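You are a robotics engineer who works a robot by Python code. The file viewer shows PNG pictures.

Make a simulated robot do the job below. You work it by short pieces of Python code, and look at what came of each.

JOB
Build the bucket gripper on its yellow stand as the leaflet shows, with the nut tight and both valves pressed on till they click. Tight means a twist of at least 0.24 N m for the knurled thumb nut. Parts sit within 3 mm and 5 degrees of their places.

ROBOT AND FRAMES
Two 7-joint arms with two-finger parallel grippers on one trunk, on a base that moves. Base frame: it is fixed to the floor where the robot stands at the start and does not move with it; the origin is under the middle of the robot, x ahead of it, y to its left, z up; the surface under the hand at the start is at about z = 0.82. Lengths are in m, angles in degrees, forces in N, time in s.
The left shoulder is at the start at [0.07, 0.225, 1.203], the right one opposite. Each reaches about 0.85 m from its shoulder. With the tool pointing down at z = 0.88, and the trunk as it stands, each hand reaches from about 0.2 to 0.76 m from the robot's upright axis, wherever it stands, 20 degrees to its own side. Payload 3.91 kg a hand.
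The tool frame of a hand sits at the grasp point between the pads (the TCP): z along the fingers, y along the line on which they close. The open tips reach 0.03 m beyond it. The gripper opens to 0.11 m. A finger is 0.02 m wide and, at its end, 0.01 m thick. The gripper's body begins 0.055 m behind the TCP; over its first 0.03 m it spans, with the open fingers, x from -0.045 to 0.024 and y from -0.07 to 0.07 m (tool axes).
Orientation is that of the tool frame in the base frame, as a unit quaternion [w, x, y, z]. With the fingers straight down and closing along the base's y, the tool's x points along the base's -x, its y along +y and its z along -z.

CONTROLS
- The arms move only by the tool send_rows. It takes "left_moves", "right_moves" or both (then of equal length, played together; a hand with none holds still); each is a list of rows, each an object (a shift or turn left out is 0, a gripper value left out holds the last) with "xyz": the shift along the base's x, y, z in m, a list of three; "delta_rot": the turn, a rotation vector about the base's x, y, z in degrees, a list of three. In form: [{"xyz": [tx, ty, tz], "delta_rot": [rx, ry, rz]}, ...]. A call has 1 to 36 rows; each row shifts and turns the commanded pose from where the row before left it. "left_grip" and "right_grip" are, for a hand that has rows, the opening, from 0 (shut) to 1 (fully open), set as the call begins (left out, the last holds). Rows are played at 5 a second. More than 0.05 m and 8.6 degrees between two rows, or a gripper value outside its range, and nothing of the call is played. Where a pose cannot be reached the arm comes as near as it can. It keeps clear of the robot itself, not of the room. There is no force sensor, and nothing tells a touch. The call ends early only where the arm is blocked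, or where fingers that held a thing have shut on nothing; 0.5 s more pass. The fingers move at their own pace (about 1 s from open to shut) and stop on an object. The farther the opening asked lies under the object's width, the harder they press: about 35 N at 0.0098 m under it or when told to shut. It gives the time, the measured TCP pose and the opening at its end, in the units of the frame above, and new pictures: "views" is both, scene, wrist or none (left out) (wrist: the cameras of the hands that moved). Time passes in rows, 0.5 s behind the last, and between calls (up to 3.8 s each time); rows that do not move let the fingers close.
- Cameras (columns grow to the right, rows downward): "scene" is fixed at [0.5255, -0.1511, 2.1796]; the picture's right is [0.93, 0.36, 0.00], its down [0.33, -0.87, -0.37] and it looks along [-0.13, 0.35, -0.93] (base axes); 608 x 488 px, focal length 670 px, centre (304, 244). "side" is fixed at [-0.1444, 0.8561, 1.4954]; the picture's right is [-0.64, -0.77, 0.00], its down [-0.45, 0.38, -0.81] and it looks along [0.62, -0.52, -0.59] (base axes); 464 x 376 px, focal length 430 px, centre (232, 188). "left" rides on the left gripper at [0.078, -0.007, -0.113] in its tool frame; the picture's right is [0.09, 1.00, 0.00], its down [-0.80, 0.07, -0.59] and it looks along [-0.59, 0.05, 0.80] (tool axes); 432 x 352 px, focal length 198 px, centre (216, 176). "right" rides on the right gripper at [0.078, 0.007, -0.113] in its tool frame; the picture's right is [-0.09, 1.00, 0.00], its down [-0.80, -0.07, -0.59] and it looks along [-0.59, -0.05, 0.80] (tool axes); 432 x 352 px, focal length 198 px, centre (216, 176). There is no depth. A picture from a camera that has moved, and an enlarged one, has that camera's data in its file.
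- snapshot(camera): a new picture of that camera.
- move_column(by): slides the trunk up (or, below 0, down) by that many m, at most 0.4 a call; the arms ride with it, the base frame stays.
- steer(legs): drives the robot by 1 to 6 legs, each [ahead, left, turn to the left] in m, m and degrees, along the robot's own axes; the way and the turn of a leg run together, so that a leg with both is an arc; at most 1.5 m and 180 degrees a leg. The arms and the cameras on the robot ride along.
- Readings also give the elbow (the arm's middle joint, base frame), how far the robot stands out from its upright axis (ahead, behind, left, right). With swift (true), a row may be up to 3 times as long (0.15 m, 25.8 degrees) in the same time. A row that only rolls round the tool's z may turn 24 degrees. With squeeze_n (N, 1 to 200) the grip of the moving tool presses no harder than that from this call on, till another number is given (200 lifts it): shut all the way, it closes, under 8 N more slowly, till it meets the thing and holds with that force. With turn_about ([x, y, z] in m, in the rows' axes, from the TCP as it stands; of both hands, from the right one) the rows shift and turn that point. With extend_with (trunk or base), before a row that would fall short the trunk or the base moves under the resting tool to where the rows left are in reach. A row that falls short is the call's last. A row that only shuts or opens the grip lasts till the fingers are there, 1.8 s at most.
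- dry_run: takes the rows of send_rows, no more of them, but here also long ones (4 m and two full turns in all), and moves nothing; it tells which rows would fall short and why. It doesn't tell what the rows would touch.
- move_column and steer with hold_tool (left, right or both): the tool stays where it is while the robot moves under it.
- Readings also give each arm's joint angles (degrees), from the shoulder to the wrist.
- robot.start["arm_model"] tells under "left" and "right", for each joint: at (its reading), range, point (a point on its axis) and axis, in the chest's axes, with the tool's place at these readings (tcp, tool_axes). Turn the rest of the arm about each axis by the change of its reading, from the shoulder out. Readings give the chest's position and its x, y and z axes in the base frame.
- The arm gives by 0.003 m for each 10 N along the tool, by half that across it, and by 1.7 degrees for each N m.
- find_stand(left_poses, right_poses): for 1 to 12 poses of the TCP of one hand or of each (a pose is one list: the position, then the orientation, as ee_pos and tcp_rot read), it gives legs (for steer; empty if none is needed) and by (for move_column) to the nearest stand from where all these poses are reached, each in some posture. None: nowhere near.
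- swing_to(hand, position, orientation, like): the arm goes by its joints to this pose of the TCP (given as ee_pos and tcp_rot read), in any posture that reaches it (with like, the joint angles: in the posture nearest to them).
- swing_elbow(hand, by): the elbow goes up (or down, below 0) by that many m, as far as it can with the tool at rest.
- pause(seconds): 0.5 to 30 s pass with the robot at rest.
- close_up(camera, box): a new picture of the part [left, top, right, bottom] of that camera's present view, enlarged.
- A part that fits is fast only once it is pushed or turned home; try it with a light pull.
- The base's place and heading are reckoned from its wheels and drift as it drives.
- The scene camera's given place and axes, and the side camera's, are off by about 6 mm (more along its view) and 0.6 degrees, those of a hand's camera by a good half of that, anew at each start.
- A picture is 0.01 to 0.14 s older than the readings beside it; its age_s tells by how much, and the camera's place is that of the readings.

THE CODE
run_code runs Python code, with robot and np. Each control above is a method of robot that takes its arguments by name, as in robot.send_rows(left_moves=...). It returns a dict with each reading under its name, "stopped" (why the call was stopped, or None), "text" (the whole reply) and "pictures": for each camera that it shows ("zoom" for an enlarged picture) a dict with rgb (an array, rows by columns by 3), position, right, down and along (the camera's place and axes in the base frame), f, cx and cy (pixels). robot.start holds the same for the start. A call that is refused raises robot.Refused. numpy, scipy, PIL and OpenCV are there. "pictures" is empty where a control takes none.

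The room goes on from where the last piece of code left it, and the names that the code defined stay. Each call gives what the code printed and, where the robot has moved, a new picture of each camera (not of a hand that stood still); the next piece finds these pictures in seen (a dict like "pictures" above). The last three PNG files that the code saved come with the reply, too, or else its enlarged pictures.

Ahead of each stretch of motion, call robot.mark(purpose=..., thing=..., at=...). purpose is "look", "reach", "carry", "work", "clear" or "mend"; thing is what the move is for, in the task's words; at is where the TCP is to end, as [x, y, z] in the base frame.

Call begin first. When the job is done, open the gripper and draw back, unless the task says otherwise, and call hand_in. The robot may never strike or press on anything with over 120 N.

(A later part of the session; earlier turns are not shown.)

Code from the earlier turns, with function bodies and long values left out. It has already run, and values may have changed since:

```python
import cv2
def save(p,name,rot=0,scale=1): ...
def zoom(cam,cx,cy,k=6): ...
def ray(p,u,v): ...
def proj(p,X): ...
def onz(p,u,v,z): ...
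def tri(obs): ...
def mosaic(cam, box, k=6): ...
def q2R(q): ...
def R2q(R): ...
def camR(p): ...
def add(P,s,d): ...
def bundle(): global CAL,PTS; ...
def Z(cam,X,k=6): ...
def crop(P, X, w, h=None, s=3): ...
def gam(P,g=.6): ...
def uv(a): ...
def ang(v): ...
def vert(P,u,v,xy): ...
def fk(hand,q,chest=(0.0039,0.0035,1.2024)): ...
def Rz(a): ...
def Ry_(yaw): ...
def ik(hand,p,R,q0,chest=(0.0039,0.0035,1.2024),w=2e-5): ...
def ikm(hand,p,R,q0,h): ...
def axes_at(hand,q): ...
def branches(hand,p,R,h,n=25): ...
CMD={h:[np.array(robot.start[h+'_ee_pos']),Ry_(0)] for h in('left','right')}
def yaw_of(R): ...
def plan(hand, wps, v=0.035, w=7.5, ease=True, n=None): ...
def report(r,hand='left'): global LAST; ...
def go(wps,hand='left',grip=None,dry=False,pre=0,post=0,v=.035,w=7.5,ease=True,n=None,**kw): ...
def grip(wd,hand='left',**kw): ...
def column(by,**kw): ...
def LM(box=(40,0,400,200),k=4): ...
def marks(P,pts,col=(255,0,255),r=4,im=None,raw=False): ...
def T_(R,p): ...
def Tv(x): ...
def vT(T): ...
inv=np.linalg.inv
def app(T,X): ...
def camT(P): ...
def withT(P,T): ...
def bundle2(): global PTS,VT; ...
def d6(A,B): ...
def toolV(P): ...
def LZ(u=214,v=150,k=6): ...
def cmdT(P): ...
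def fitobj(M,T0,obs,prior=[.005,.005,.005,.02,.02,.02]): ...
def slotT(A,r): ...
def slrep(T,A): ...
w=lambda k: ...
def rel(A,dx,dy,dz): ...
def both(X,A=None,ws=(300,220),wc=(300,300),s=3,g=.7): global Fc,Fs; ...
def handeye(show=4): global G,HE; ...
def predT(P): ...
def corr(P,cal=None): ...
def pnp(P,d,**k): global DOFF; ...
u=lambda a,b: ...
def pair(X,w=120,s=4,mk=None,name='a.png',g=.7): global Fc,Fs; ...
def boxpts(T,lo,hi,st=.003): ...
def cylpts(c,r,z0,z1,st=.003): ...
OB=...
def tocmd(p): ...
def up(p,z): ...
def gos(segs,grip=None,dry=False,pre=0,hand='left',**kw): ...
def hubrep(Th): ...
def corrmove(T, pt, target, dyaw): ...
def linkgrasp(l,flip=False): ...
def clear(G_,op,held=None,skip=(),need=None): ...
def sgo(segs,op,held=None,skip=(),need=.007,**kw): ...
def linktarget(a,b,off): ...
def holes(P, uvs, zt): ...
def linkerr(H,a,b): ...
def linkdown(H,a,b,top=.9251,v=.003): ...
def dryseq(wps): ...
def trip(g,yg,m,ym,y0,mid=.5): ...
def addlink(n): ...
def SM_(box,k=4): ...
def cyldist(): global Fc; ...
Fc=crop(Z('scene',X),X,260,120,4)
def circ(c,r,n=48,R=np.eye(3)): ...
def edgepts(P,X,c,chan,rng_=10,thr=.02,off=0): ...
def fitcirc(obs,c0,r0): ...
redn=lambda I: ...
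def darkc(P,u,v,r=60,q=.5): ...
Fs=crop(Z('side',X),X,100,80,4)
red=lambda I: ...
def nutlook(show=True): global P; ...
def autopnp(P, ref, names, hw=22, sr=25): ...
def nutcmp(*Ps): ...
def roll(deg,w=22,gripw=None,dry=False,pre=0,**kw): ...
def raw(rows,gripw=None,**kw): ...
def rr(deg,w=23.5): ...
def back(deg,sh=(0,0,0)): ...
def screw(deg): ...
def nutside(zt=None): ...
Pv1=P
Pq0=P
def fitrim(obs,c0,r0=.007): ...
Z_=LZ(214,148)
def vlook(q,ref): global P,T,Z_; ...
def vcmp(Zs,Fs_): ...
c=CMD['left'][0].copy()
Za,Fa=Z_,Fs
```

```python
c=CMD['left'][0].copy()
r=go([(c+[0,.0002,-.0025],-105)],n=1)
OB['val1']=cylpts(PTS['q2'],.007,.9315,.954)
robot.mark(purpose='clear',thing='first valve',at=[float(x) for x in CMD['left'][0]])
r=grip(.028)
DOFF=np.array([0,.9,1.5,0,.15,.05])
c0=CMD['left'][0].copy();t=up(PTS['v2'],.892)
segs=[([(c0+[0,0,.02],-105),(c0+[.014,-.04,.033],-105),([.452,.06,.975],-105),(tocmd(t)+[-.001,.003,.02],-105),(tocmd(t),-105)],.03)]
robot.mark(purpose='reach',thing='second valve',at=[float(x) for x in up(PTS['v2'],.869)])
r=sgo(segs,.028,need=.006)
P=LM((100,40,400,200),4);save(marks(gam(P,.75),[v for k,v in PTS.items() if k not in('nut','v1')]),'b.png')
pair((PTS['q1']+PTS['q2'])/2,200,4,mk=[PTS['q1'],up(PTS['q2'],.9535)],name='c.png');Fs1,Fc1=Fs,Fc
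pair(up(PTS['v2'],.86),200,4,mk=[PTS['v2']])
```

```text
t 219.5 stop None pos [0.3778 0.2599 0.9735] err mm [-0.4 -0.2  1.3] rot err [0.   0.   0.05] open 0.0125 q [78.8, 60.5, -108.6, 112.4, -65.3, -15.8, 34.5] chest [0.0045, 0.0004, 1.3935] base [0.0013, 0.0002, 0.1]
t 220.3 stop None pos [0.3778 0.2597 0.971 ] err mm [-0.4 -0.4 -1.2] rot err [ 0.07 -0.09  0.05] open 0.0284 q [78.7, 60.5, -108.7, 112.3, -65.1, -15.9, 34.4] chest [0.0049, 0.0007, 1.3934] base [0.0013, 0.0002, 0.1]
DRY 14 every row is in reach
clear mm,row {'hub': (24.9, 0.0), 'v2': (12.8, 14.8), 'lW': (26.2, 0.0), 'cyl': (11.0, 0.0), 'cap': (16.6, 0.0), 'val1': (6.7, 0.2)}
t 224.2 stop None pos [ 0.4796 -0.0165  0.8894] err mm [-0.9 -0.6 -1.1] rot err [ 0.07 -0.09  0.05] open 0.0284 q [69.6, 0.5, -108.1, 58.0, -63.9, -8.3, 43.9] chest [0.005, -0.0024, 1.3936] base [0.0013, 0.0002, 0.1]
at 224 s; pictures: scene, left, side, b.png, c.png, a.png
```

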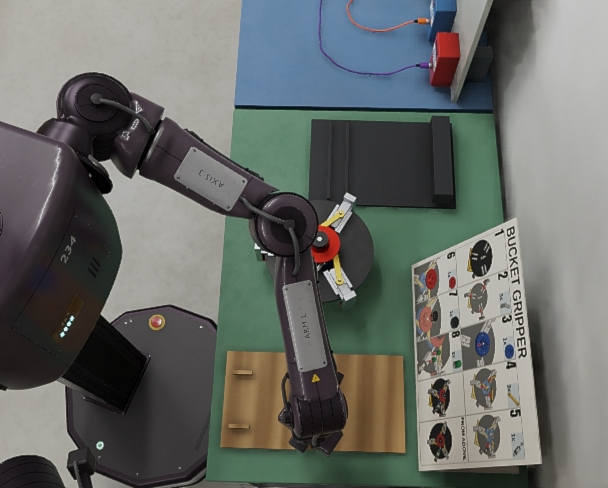

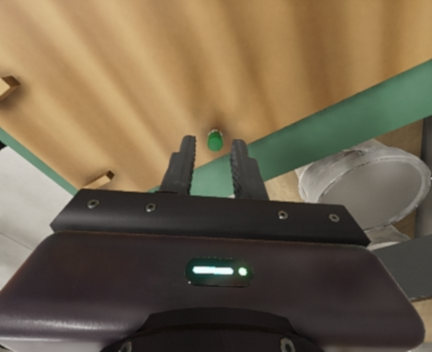

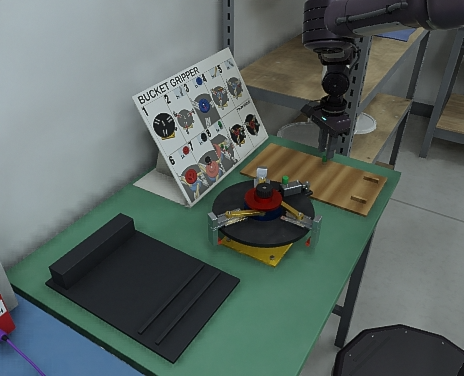

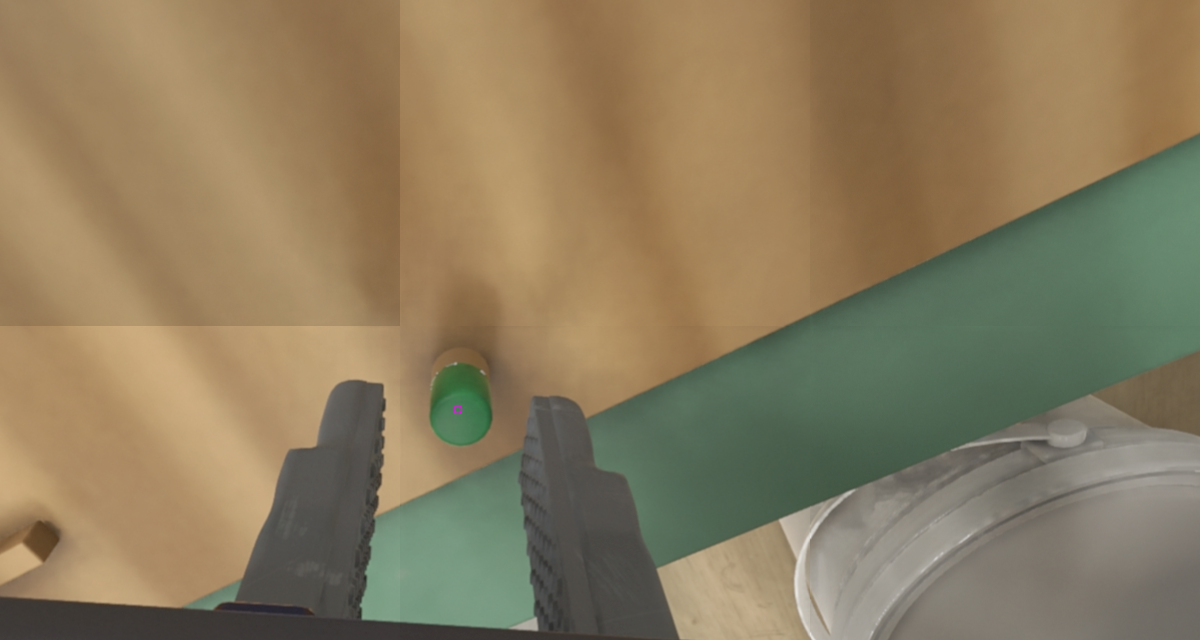

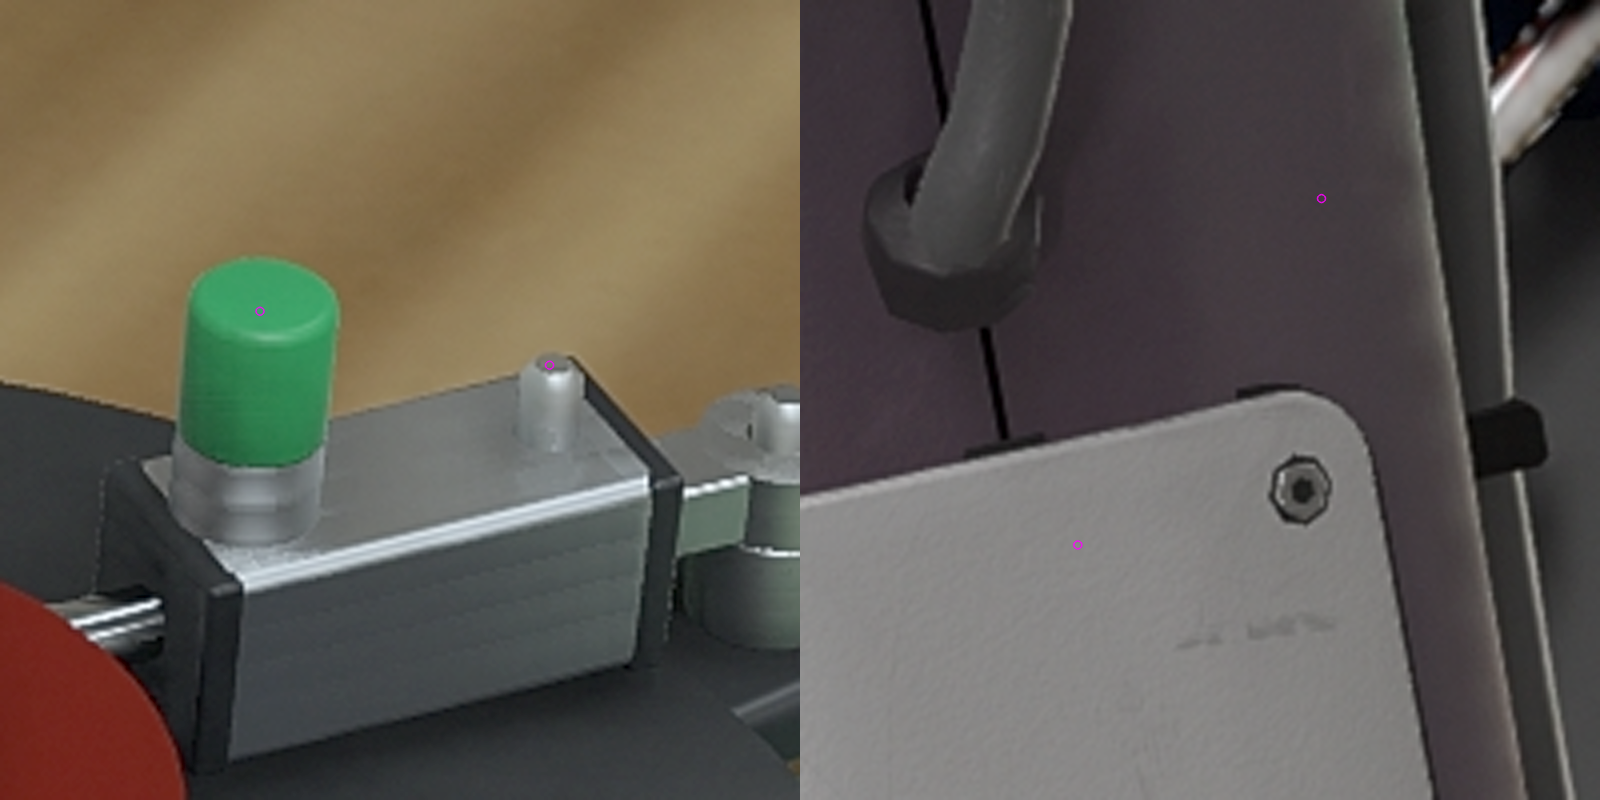

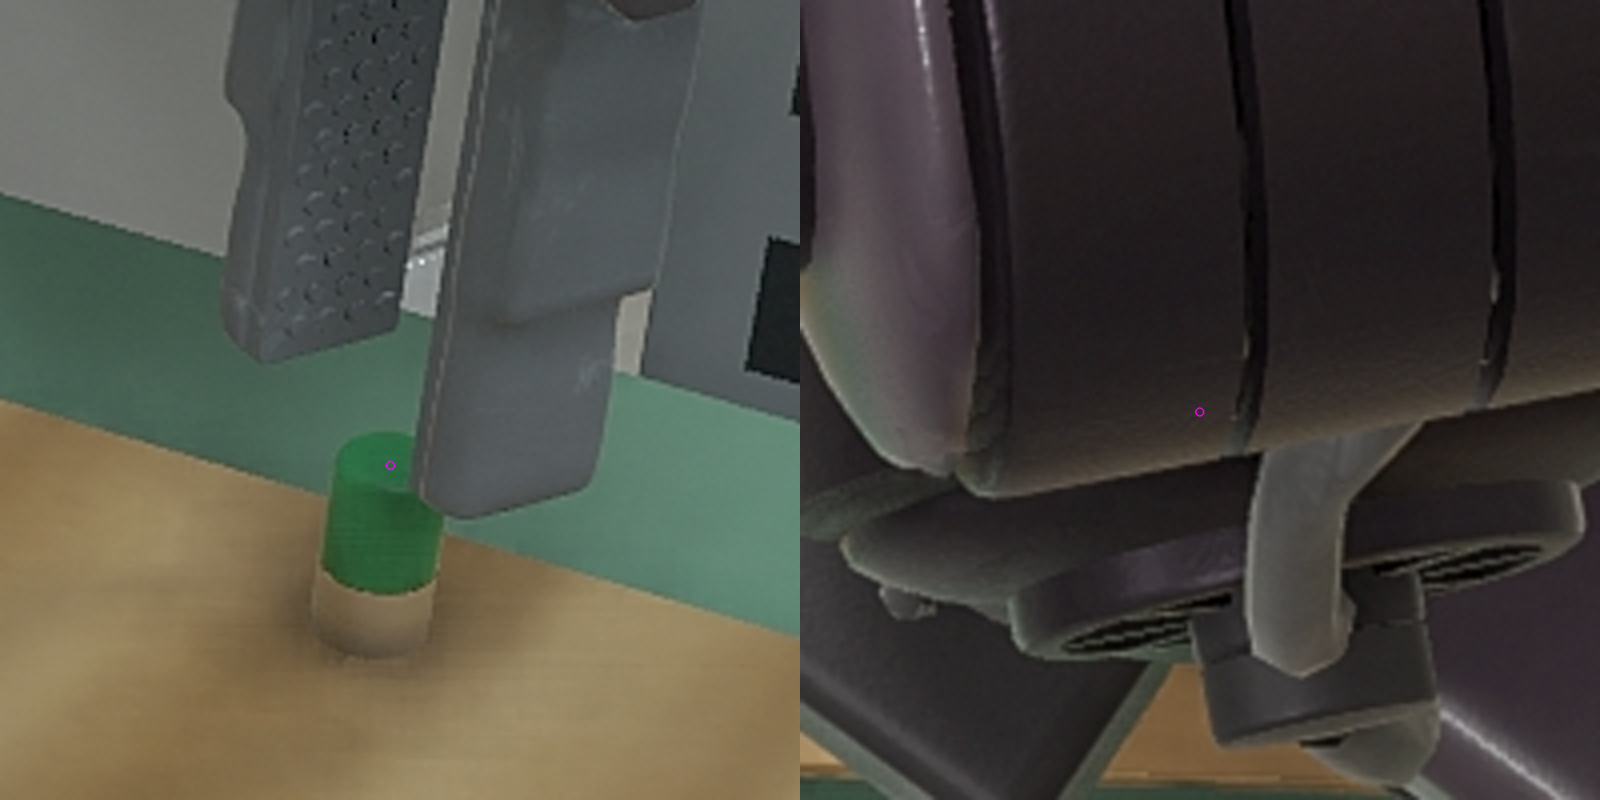

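```python
DOFF=np.array([.3,.9,0,0,0,.05])
T=pnp(P,{'v2':(461,417)})
print('valve in tool',app(inv(T),[PTS['v2']])*1000)
c=CMD['left'][0].copy()
tg=up(PTS['v2'],.869)
d=tg-app(T,[[0,-.0003,0]])[0];print(d)
r=go([(c+[d[0],d[1],-.008],-105),(c+d,-105)],n=5)
P=LM((160,90,300,210),5);Pw0=P
save(np.hstack([cv2.resize(gam(p,.7)['rgb'][130:430,130:430],None,fx=2.5,fy=2.5,interpolation=cv2.INTER_CUBIC) for p in (Pw0,Pv1)]),'b.png')
pair(up(PTS['v2'],.85),200,4,mk=[PTS['v2']])
```

```text
pnp res [-0.1 -0.2]
tool [ 0.4794 -0.0141  0.8899] vis-cmd [-1.05  1.79 -0.63  0.04 -0.06  0.02] vis-camread [ 1.28  1.38  0.04  0.02 -0.07 -0.02] vis-read [-0.18  2.4   0.47 -0.03  0.03 -0.02]
valve in tool [[-0.6222  1.2083 38.8836]]
[ 0.0013 -0.001  -0.0209]
t 225.6 stop None pos [ 0.4794 -0.0163  0.8698] err mm [-2.4  0.5  0.2] rot err [ 0.07 -0.09  0.05] open 0.0284 q [67.4, -1.4, -109.2, 53.4, -61.8, -7.8, 41.8] chest [0.0051, -0.0025, 1.3936] base [0.0013, 0.0002, 0.1]
at 226 s; pictures: scene, left, side, b.png, a.png
```

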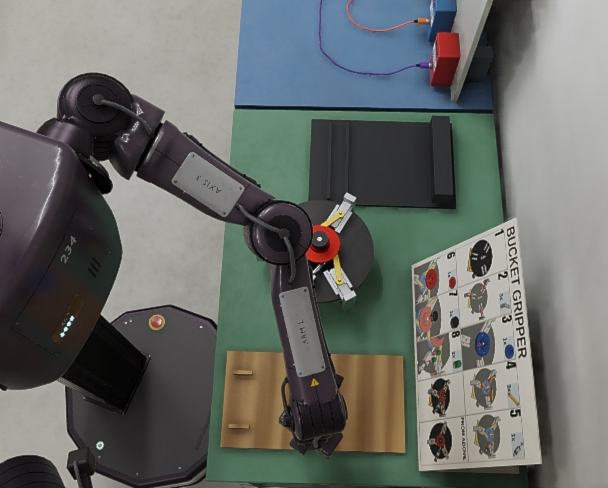

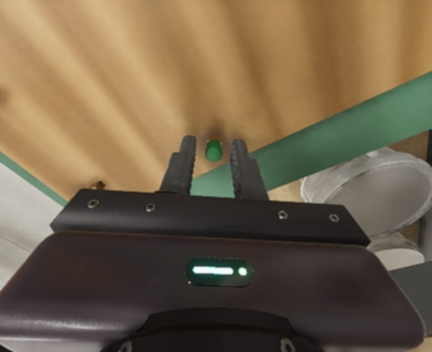

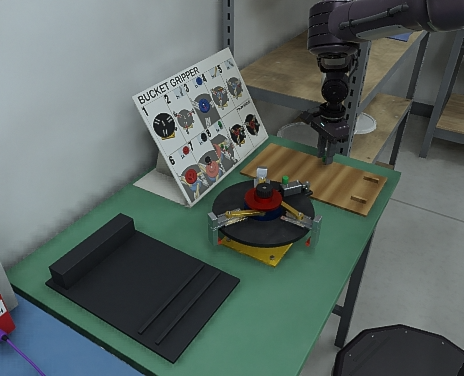

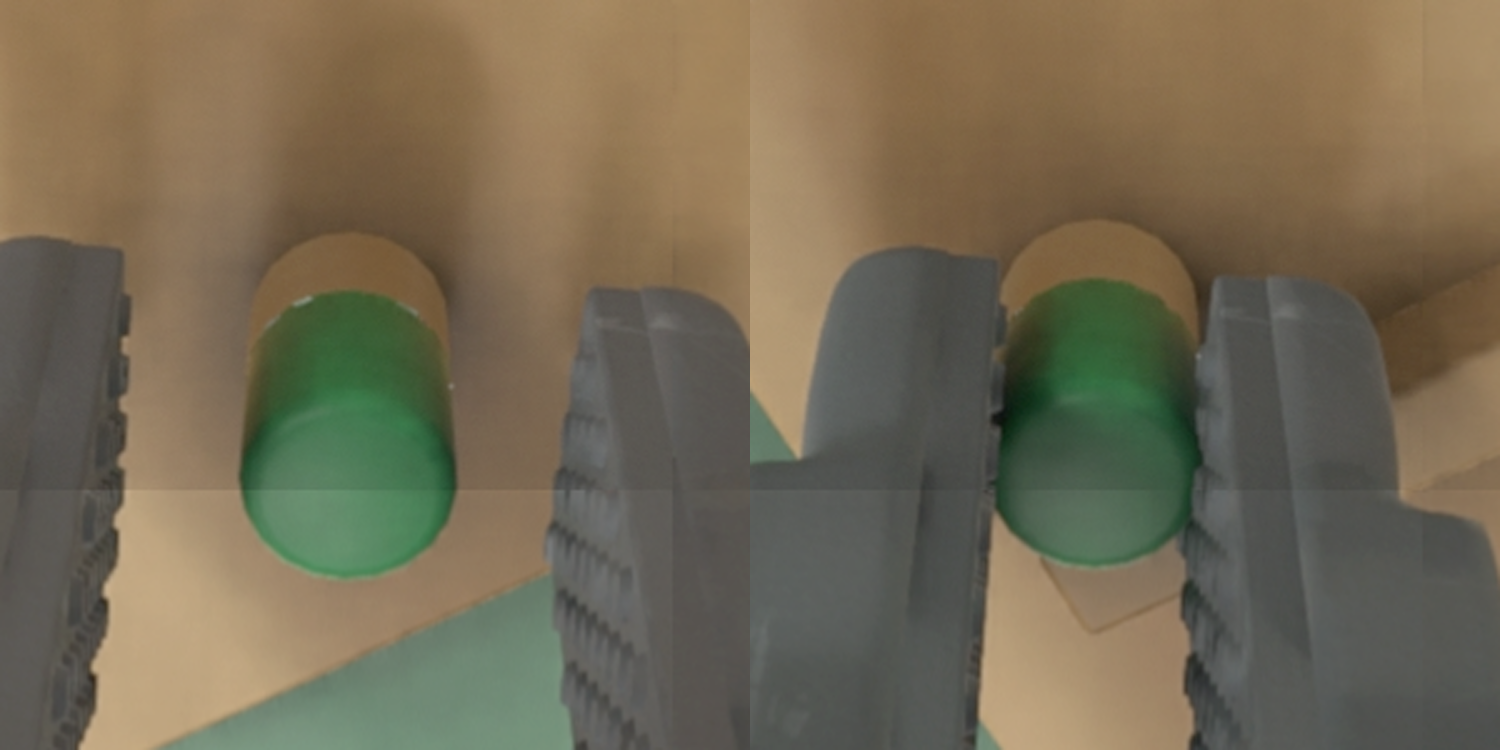

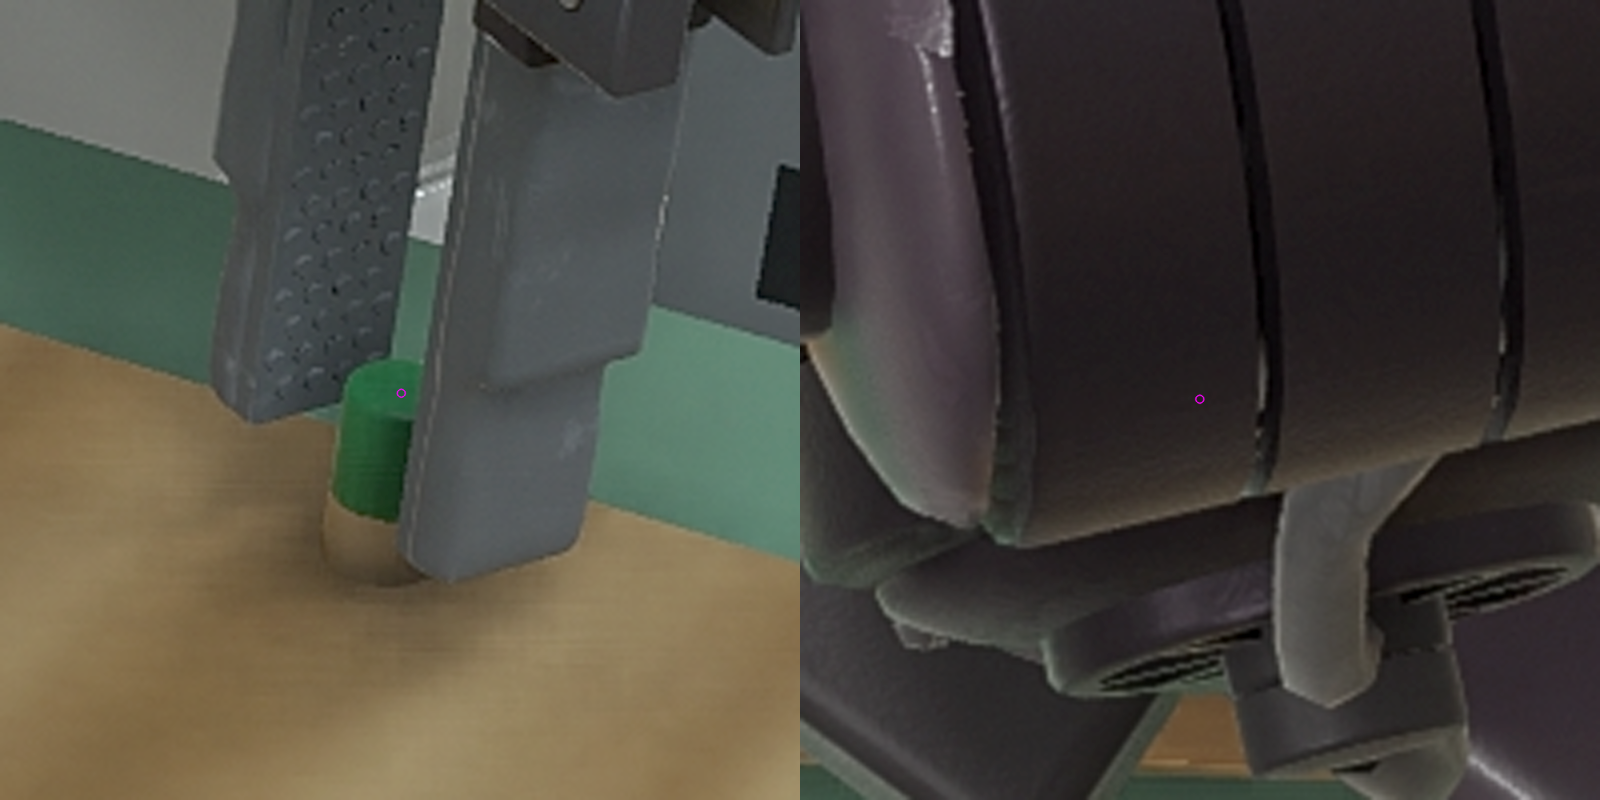

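```python
r=grip(0)
assert .011<r['left_opening']<.0145
DOFF=np.array([.3,.1,0,.1,0,.05])
heldV=cylpts([0,0],.007,.018,.0425)
c0=CMD['left'][0].copy();t=up(PTS['q1'],.9865)+[-.0002,0,0]
segs=[([(c0+[-.001,.003,.03],-105),([.425,.105,.992],-105),(tocmd(t)+[.008,-.017,.01],-105),(tocmd(t),-105)],.03)]
robot.mark(purpose='carry',thing='second valve',at=[float(x) for x in up(PTS['q1'],.975)])
r=sgo(segs,.014,heldV,skip=('v2',),need=.006)
OB.pop('v2')
P=LM((60,0,370,200),4);save(marks(gam(P,.75),[v for k,v in PTS.items() if k!='nut']),'b.png')
pair(up(PTS['q1'],.945),160,5,mk=[PTS['q1']]+list(circ(up(PTS['q1'],.9315),.003,8)))
```

```text
t 226.4 stop None pos [ 0.4809 -0.0173  0.8709] err mm [-0.9 -0.5  1.3] rot err [ 0.07 -0.09  0.05] open 0.0127 q [67.4, -1.6, -109.2, 52.9, -61.9, -7.6, 41.6] chest [0.005, -0.0025, 1.3936] base [0.0013, 0.0002, 0.1]
DRY 13 every row is in reach
clear mm,row {'tab': (21.8, 13.8), 'cyl': (4.5, 13.8), 'val1': (15.5, 13.8)}
t 230.1 stop None pos [0.3672 0.2283 0.9864] err mm [-1.  -1.9 -0.1] rot err [ 0.07 -0.09  0.05] open 0.0127 q [79.5, 57.3, -107.3, 116.1, -68.5, -16.5, 41.6] chest [0.0036, 0.0006, 1.3935] base [0.0013, 0.0002, 0.1]
at 230 s; pictures: scene, left, side, b.png, a.png
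```

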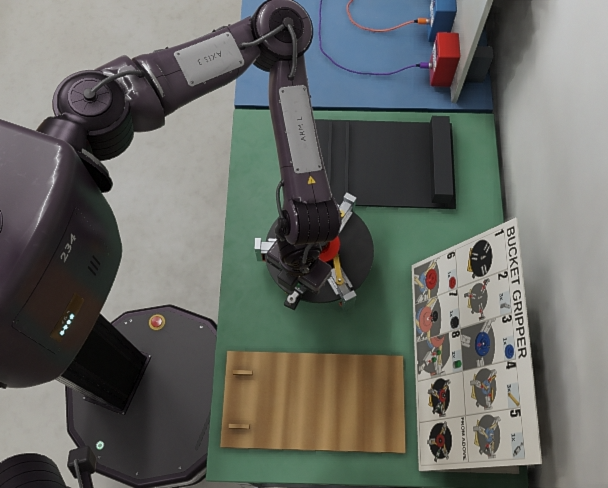

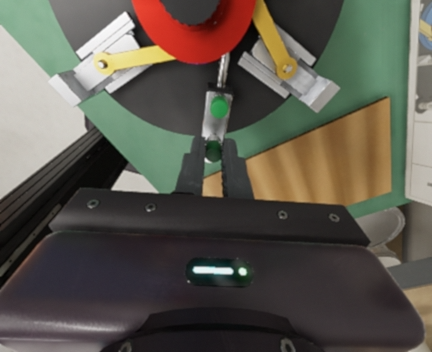

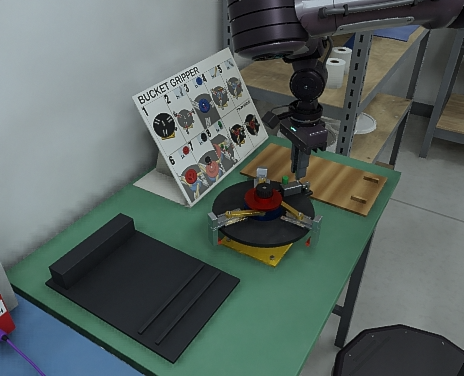

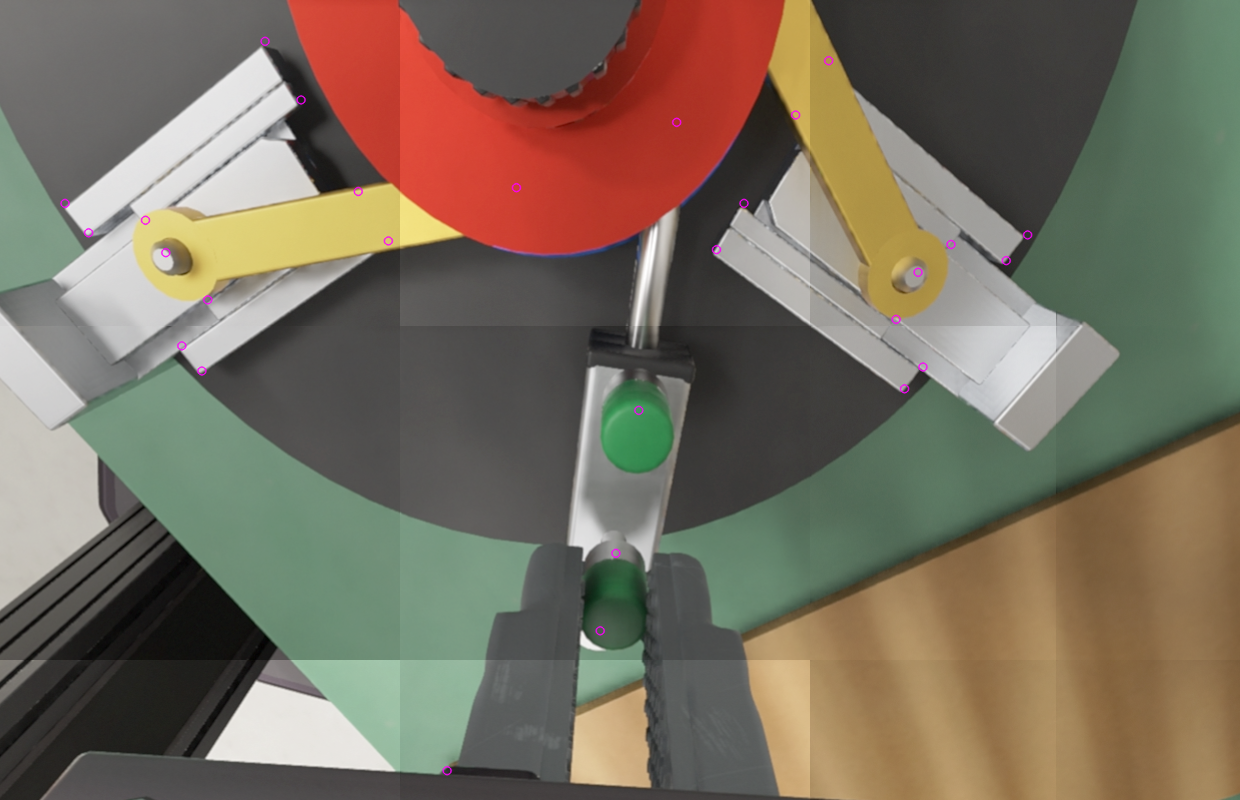

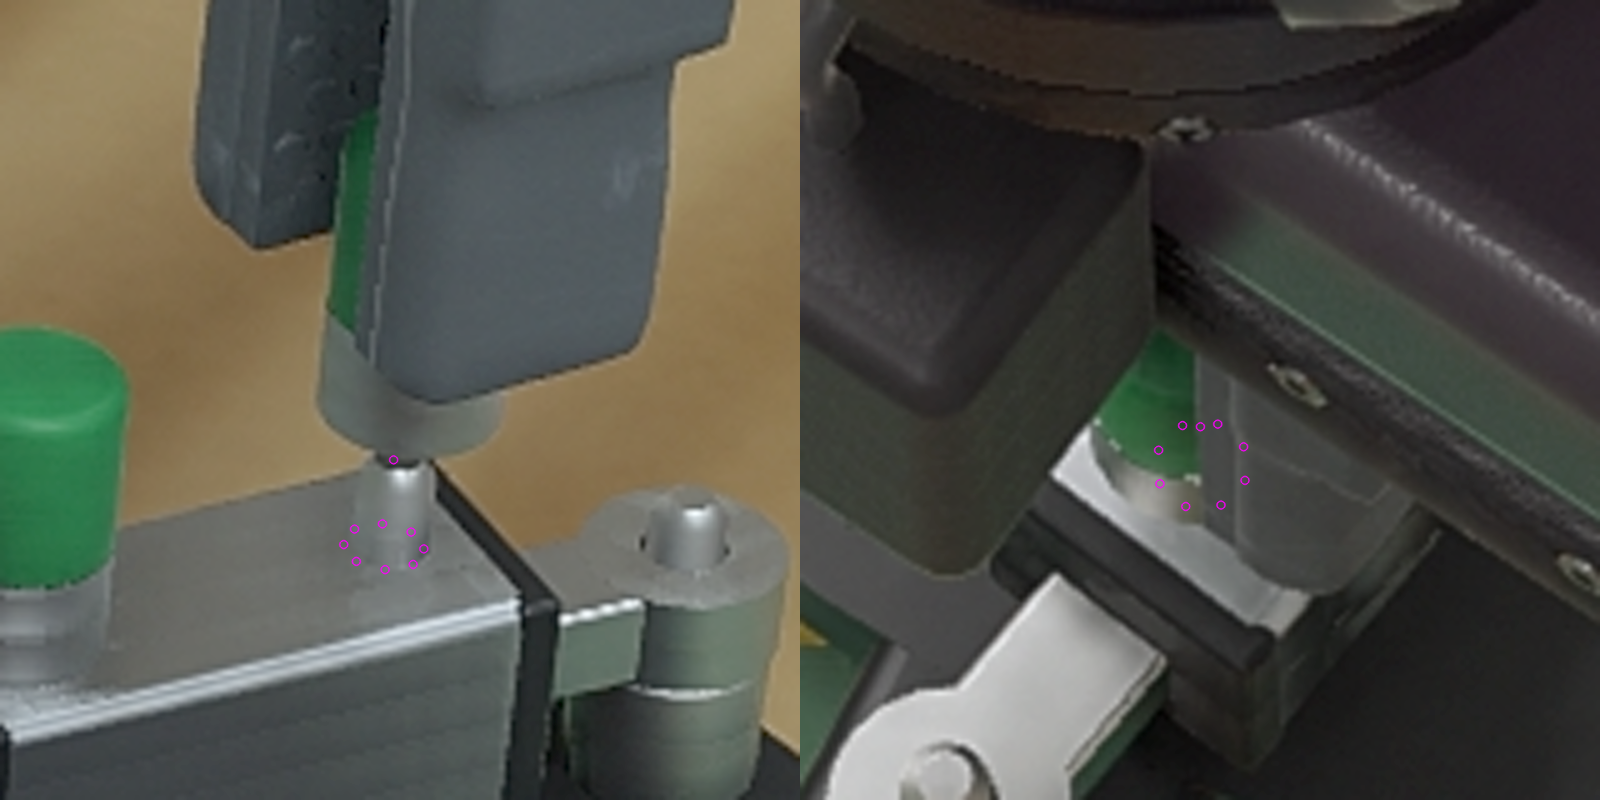

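```python
T=pnp(P,{'Wp_io':(261,46),'Wp_li':(298,104.5),'Wp_oo':(63.5,208),'Wm_oo':(201,373.5),'Sb_oo':(1024.5,237.5),'Sa_io':(713.5,253),'Sa_li':(740.5,207.5),'Sa_oo':(902.5,391)})
Pq1=P
qn=onz(corr(Fs),398,459,.9395);qm=onz(corr(Fs1),552.5,363.5,.9395);print('port',qn,qm,(qn-PTS['q1'])*1000,(qm-PTS['q1'])*1000)
v1t=tri([(corr(P),636.5,437),(corr(Fs1),263,296)]);print('valve1 top',v1t,(v1t[0]-PTS['q2'])*1000)
obs=[(Fs,[(318,400),(328,425),(350,443),(385,455),(415,458),(450,454),(480,442),(498,424)]),(Fc,[(1092,440),(1103,478),(1130,505),(1165,521),(1195,523)]),(P,[(615,539),(595,548)])]
x=fitrim(obs,up(PTS['q1'],.944));print(x,(x[:3]-qn)*1000,'in tool',app(inv(T),[x[:3]])*1000)
Z_=LZ(214,138);im=marks(gam(Z_,.6),list(circ(x[:3],.007,24))+list(circ(x[:3]+[0,0,.0225],.007,24))+list(circ(up(qn,.9315),.003,12)),r=1)
save(cv2.resize(im,None,fx=2.5,fy=2.5,interpolation=cv2.INTER_CUBIC),'b.png')
pair(up(PTS['q1'],.945),160,5,mk=[qn]+list(circ(x[:3],.007,16))+list(circ(x[:3]+[0,0,.0225],.007,16))+list(circ(up(qn,.9315),.003,8)))
```

```text
pnp res [ 1.2  0.1  0.3 -0.1 -0.3 -0.2 -0.9  1.  -0.1  0.1 -0.  -0.2  0.3 -0.9 -0.6  0.3]
tool [0.3692 0.2301 0.9871] vis-cmd [ 1.01 -0.04  0.56  0.07  0.03 -0.05] vis-camread [ 1.18  0.76 -0.28 -0.04 -0.09 -0.14] vis-read [ 1.97  1.84  0.66 -0.    0.12 -0.09]
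port [0.3685 0.23   0.9395] [0.3687 0.2299 0.9395] [-0.1439 -0.3197  0.0204] [ 0.0009 -0.3911  0.0204]
valve1 top (array([0.3785, 0.2605, 0.9554]), [np.float64(0.00016234286329267392), np.float64(0.00016234286329249196)]) [-0.2022  0.246  15.9412]
res [ 1.4  0.3 -0.7 -0.5 -0.1  0.5  0.8  0.1  0.5 -1.3 -0.6 -0.   1.2 -3.   0.9 -1.2]
[0.3689 0.2291 0.9438 0.0069] [ 0.361  -0.9025  4.2995] in tool [[-1.1651  0.0362 43.2575]]
at 230 s; pictures: b.png, a.png
```

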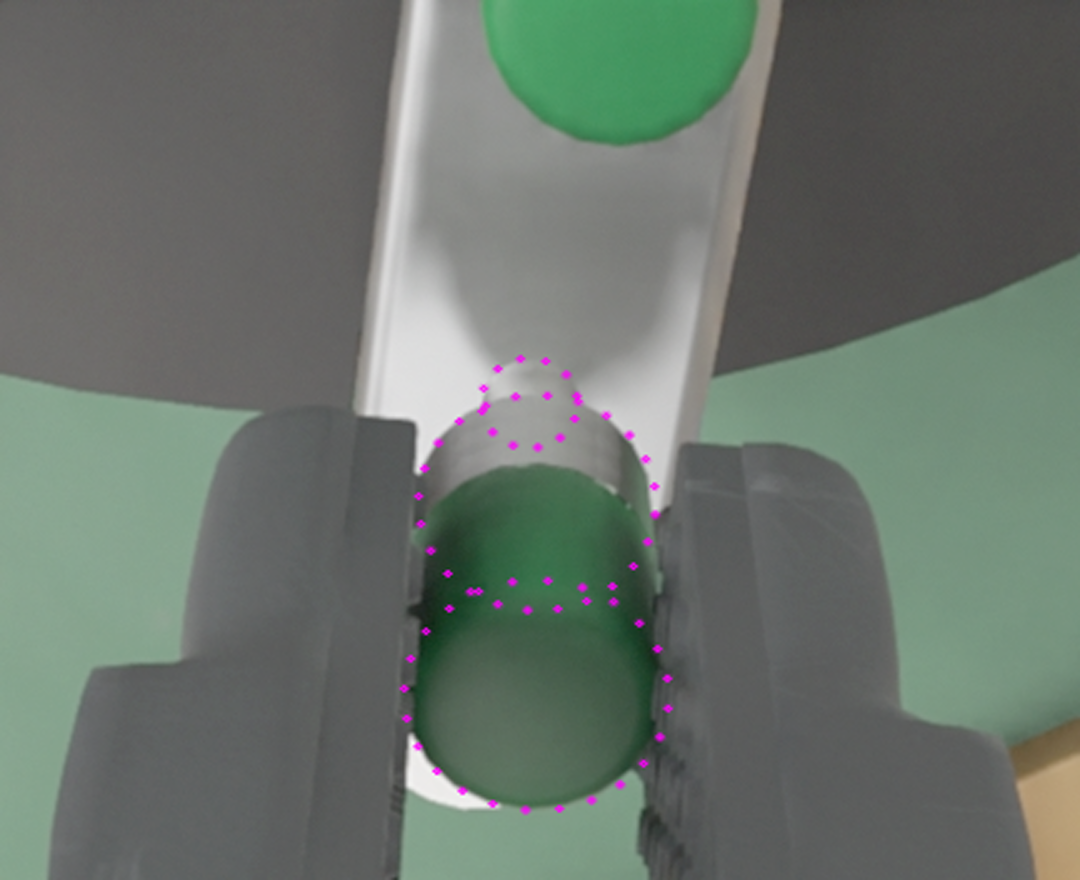

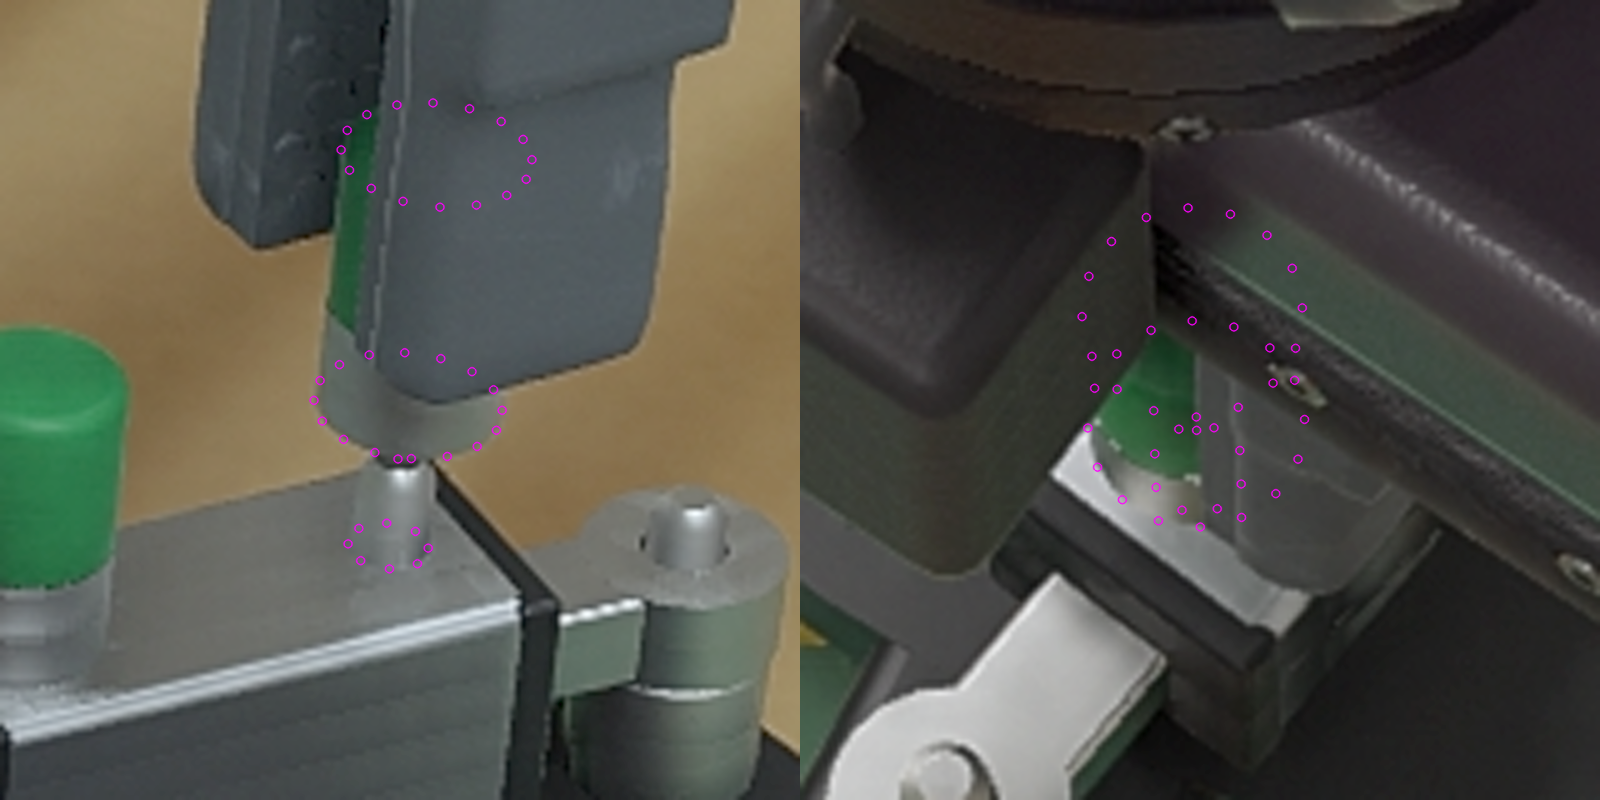

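```python
PTS['q1']=qn
VB=app(inv(T),[x[:3]])[0]
c=CMD['left'][0].copy();d=np.array([-.0001,.0009,0])
r=go([(c+d+[0,0,-.0025],-105),(c+d+[0,0,-.009],-105)],n=6)
vlook('q1',Pq1)
```

```text
t 231.6 stop None pos [0.367  0.2318 0.9796] err mm [-1.1  0.7  2.1] rot err [ 0.23 -0.11  0.05] open 0.0127 q [78.6, 57.1, -107.6, 115.2, -67.6, -17.2, 40.8] chest [0.0044, 0.0, 1.394] base [0.0013, 0.0002, 0.1]
['Wp_io', 'Wp_oo', 'Wm_oo', 'Sb_oo', 'Sa_io', 'Sa_li', 'Sa_oo', 'pW', 'pS']
pnp res [ 0.1 -0.1 -0.2 -0.   0.   0.1 -0.1 -0.1 -0.1  0.2  0.2 -0.3 -0.2 -0.1  0.2  0.1  0.2  0.2]
tool [0.3687 0.2314 0.9803] vis-cmd [ 0.6   0.34  2.78  0.17 -0.03 -0.04] vis-camread [ 2.54 -0.27 -0.99  0.02 -0.07 -0.03] vis-read [ 1.66 -0.38  0.68 -0.06  0.08 -0.09]
valve bottom if unslipped [0.3684 0.2304 0.937 ] [-0.1   0.45 -2.48]
at 232 s; pictures: scene, left, side, b.png, a.png
```

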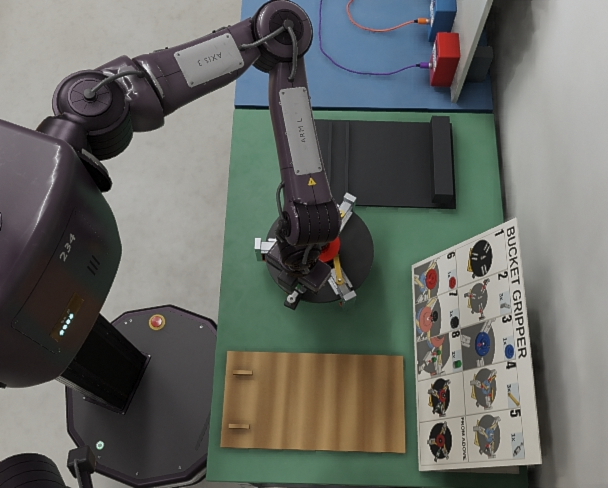

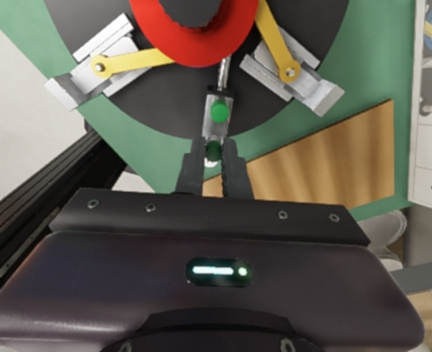

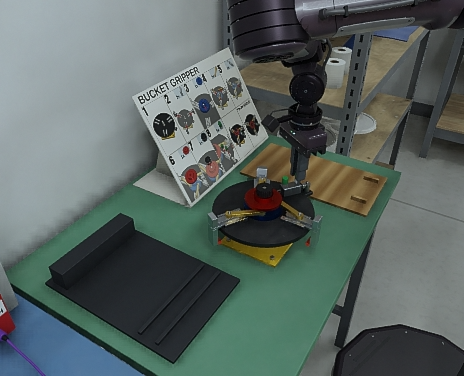

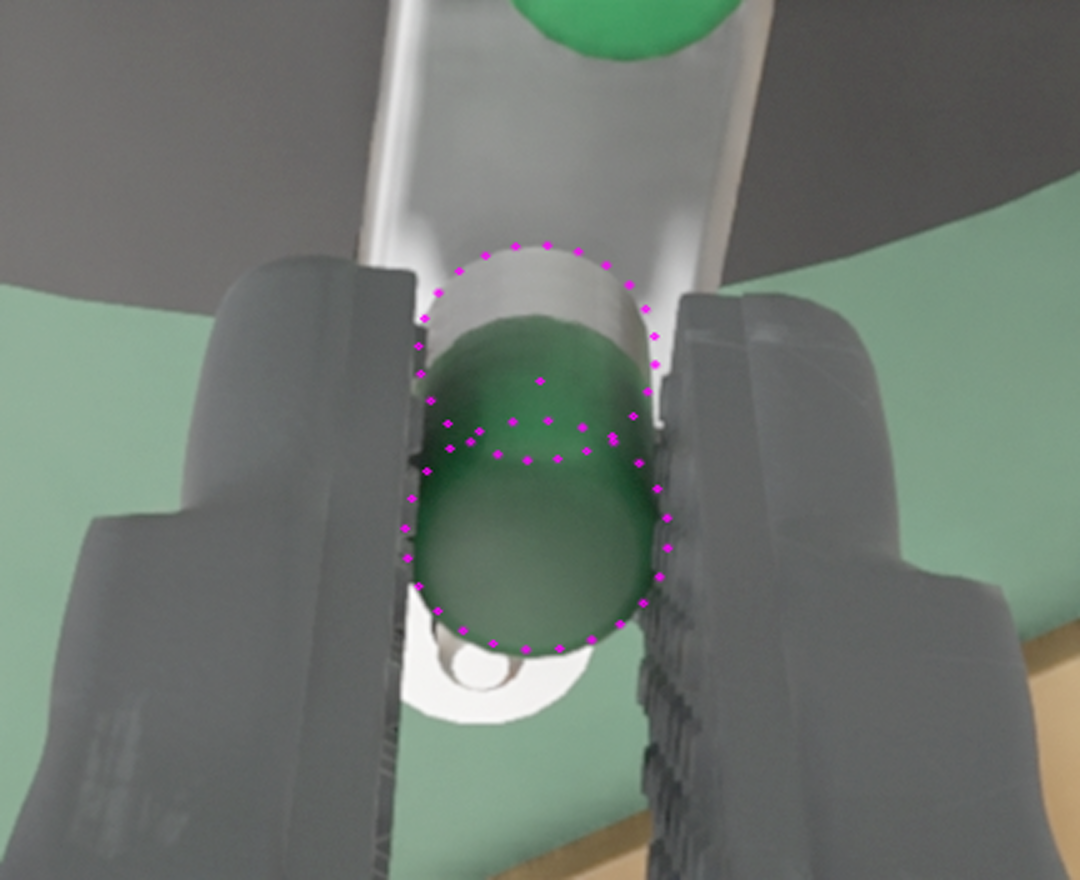

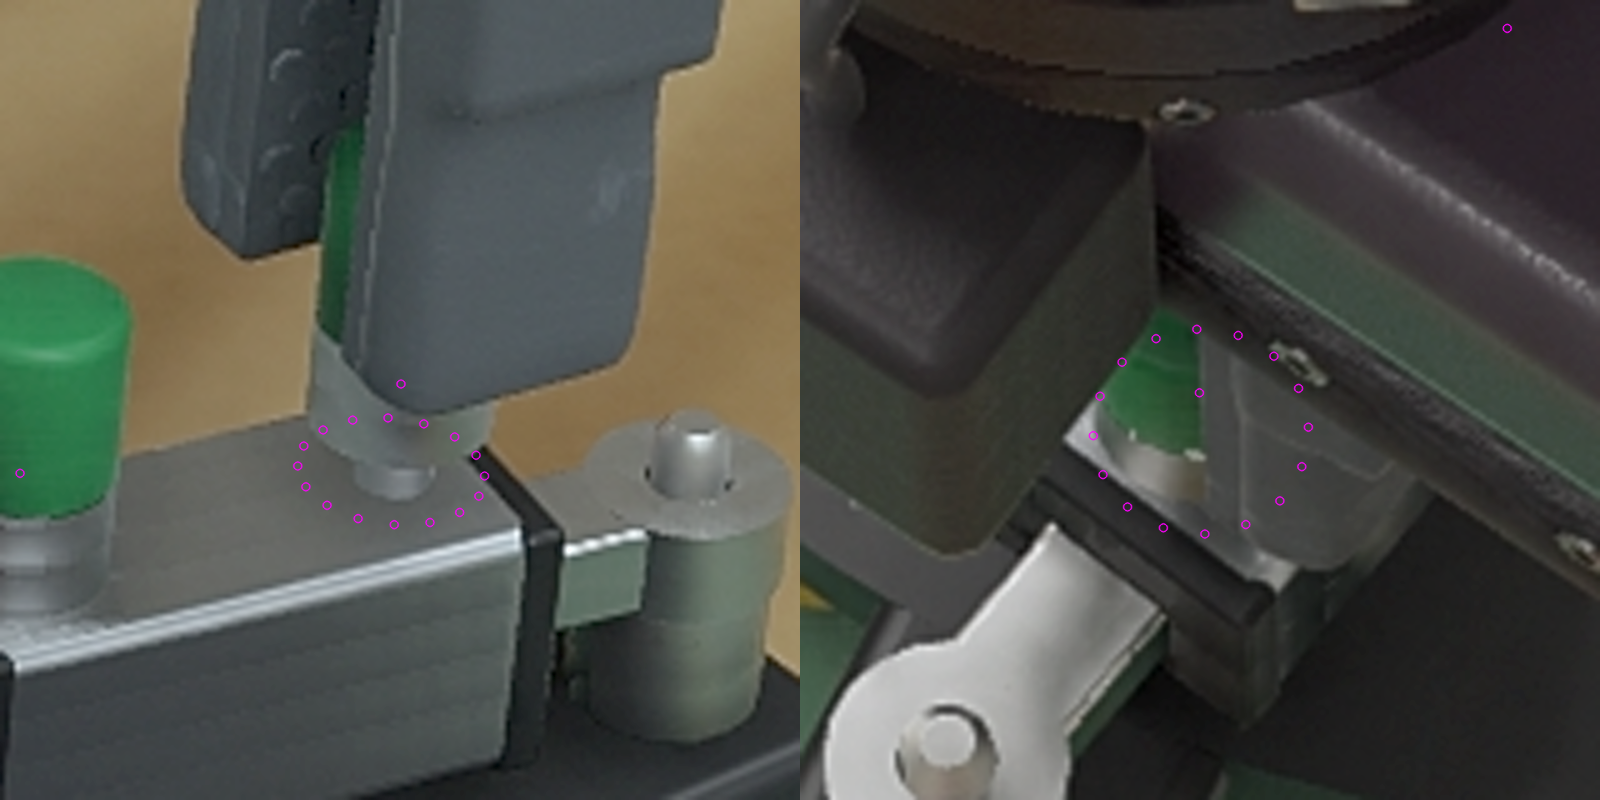

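```python
c=CMD['left'][0].copy()
robot.mark(purpose='work',thing='second valve',at=[float(x) for x in up(PTS['q1'],.9745)])
r=go([(c+[0,-.0003,-.012],-105)],n=8)
vlook('q1',Pq1)
```

```text
t 233.2 stop None pos [0.3676 0.2295 0.974 ] err mm [-0.5 -1.3  8.5] rot err [ 0.46 -0.22  0.05] open 0.0127 q [78.9, 56.3, -109.3, 114.1, -66.1, -17.3, 40.4] chest [0.0017, -0.0003, 1.3949] base [0.0013, 0.0002, 0.1]
['Wm_oo', 'Sb_oo', 'Sa_io', 'Sa_li', 'Sa_oo', 'pW', 'pS']
pnp res [-0.2  0.   0.1 -0.1 -0.1  0.2  0.1 -0.2  0.1  0.   0.  -0.1  0.1  0.1]
tool [0.3687 0.2311 0.9745] vis-cmd [ 0.59  0.35  9.04  0.34 -0.11 -0.02] vis-camread [ 1.64  0.98 -0.17  0.   -0.15 -0.09] vis-read [ 1.05  1.63  0.54 -0.12  0.11 -0.07]
valve bottom if unslipped [0.3685 0.2303 0.9313] [-0.05  0.3  -8.22]
at 233 s; pictures: scene, left, side, b.png, a.png
```

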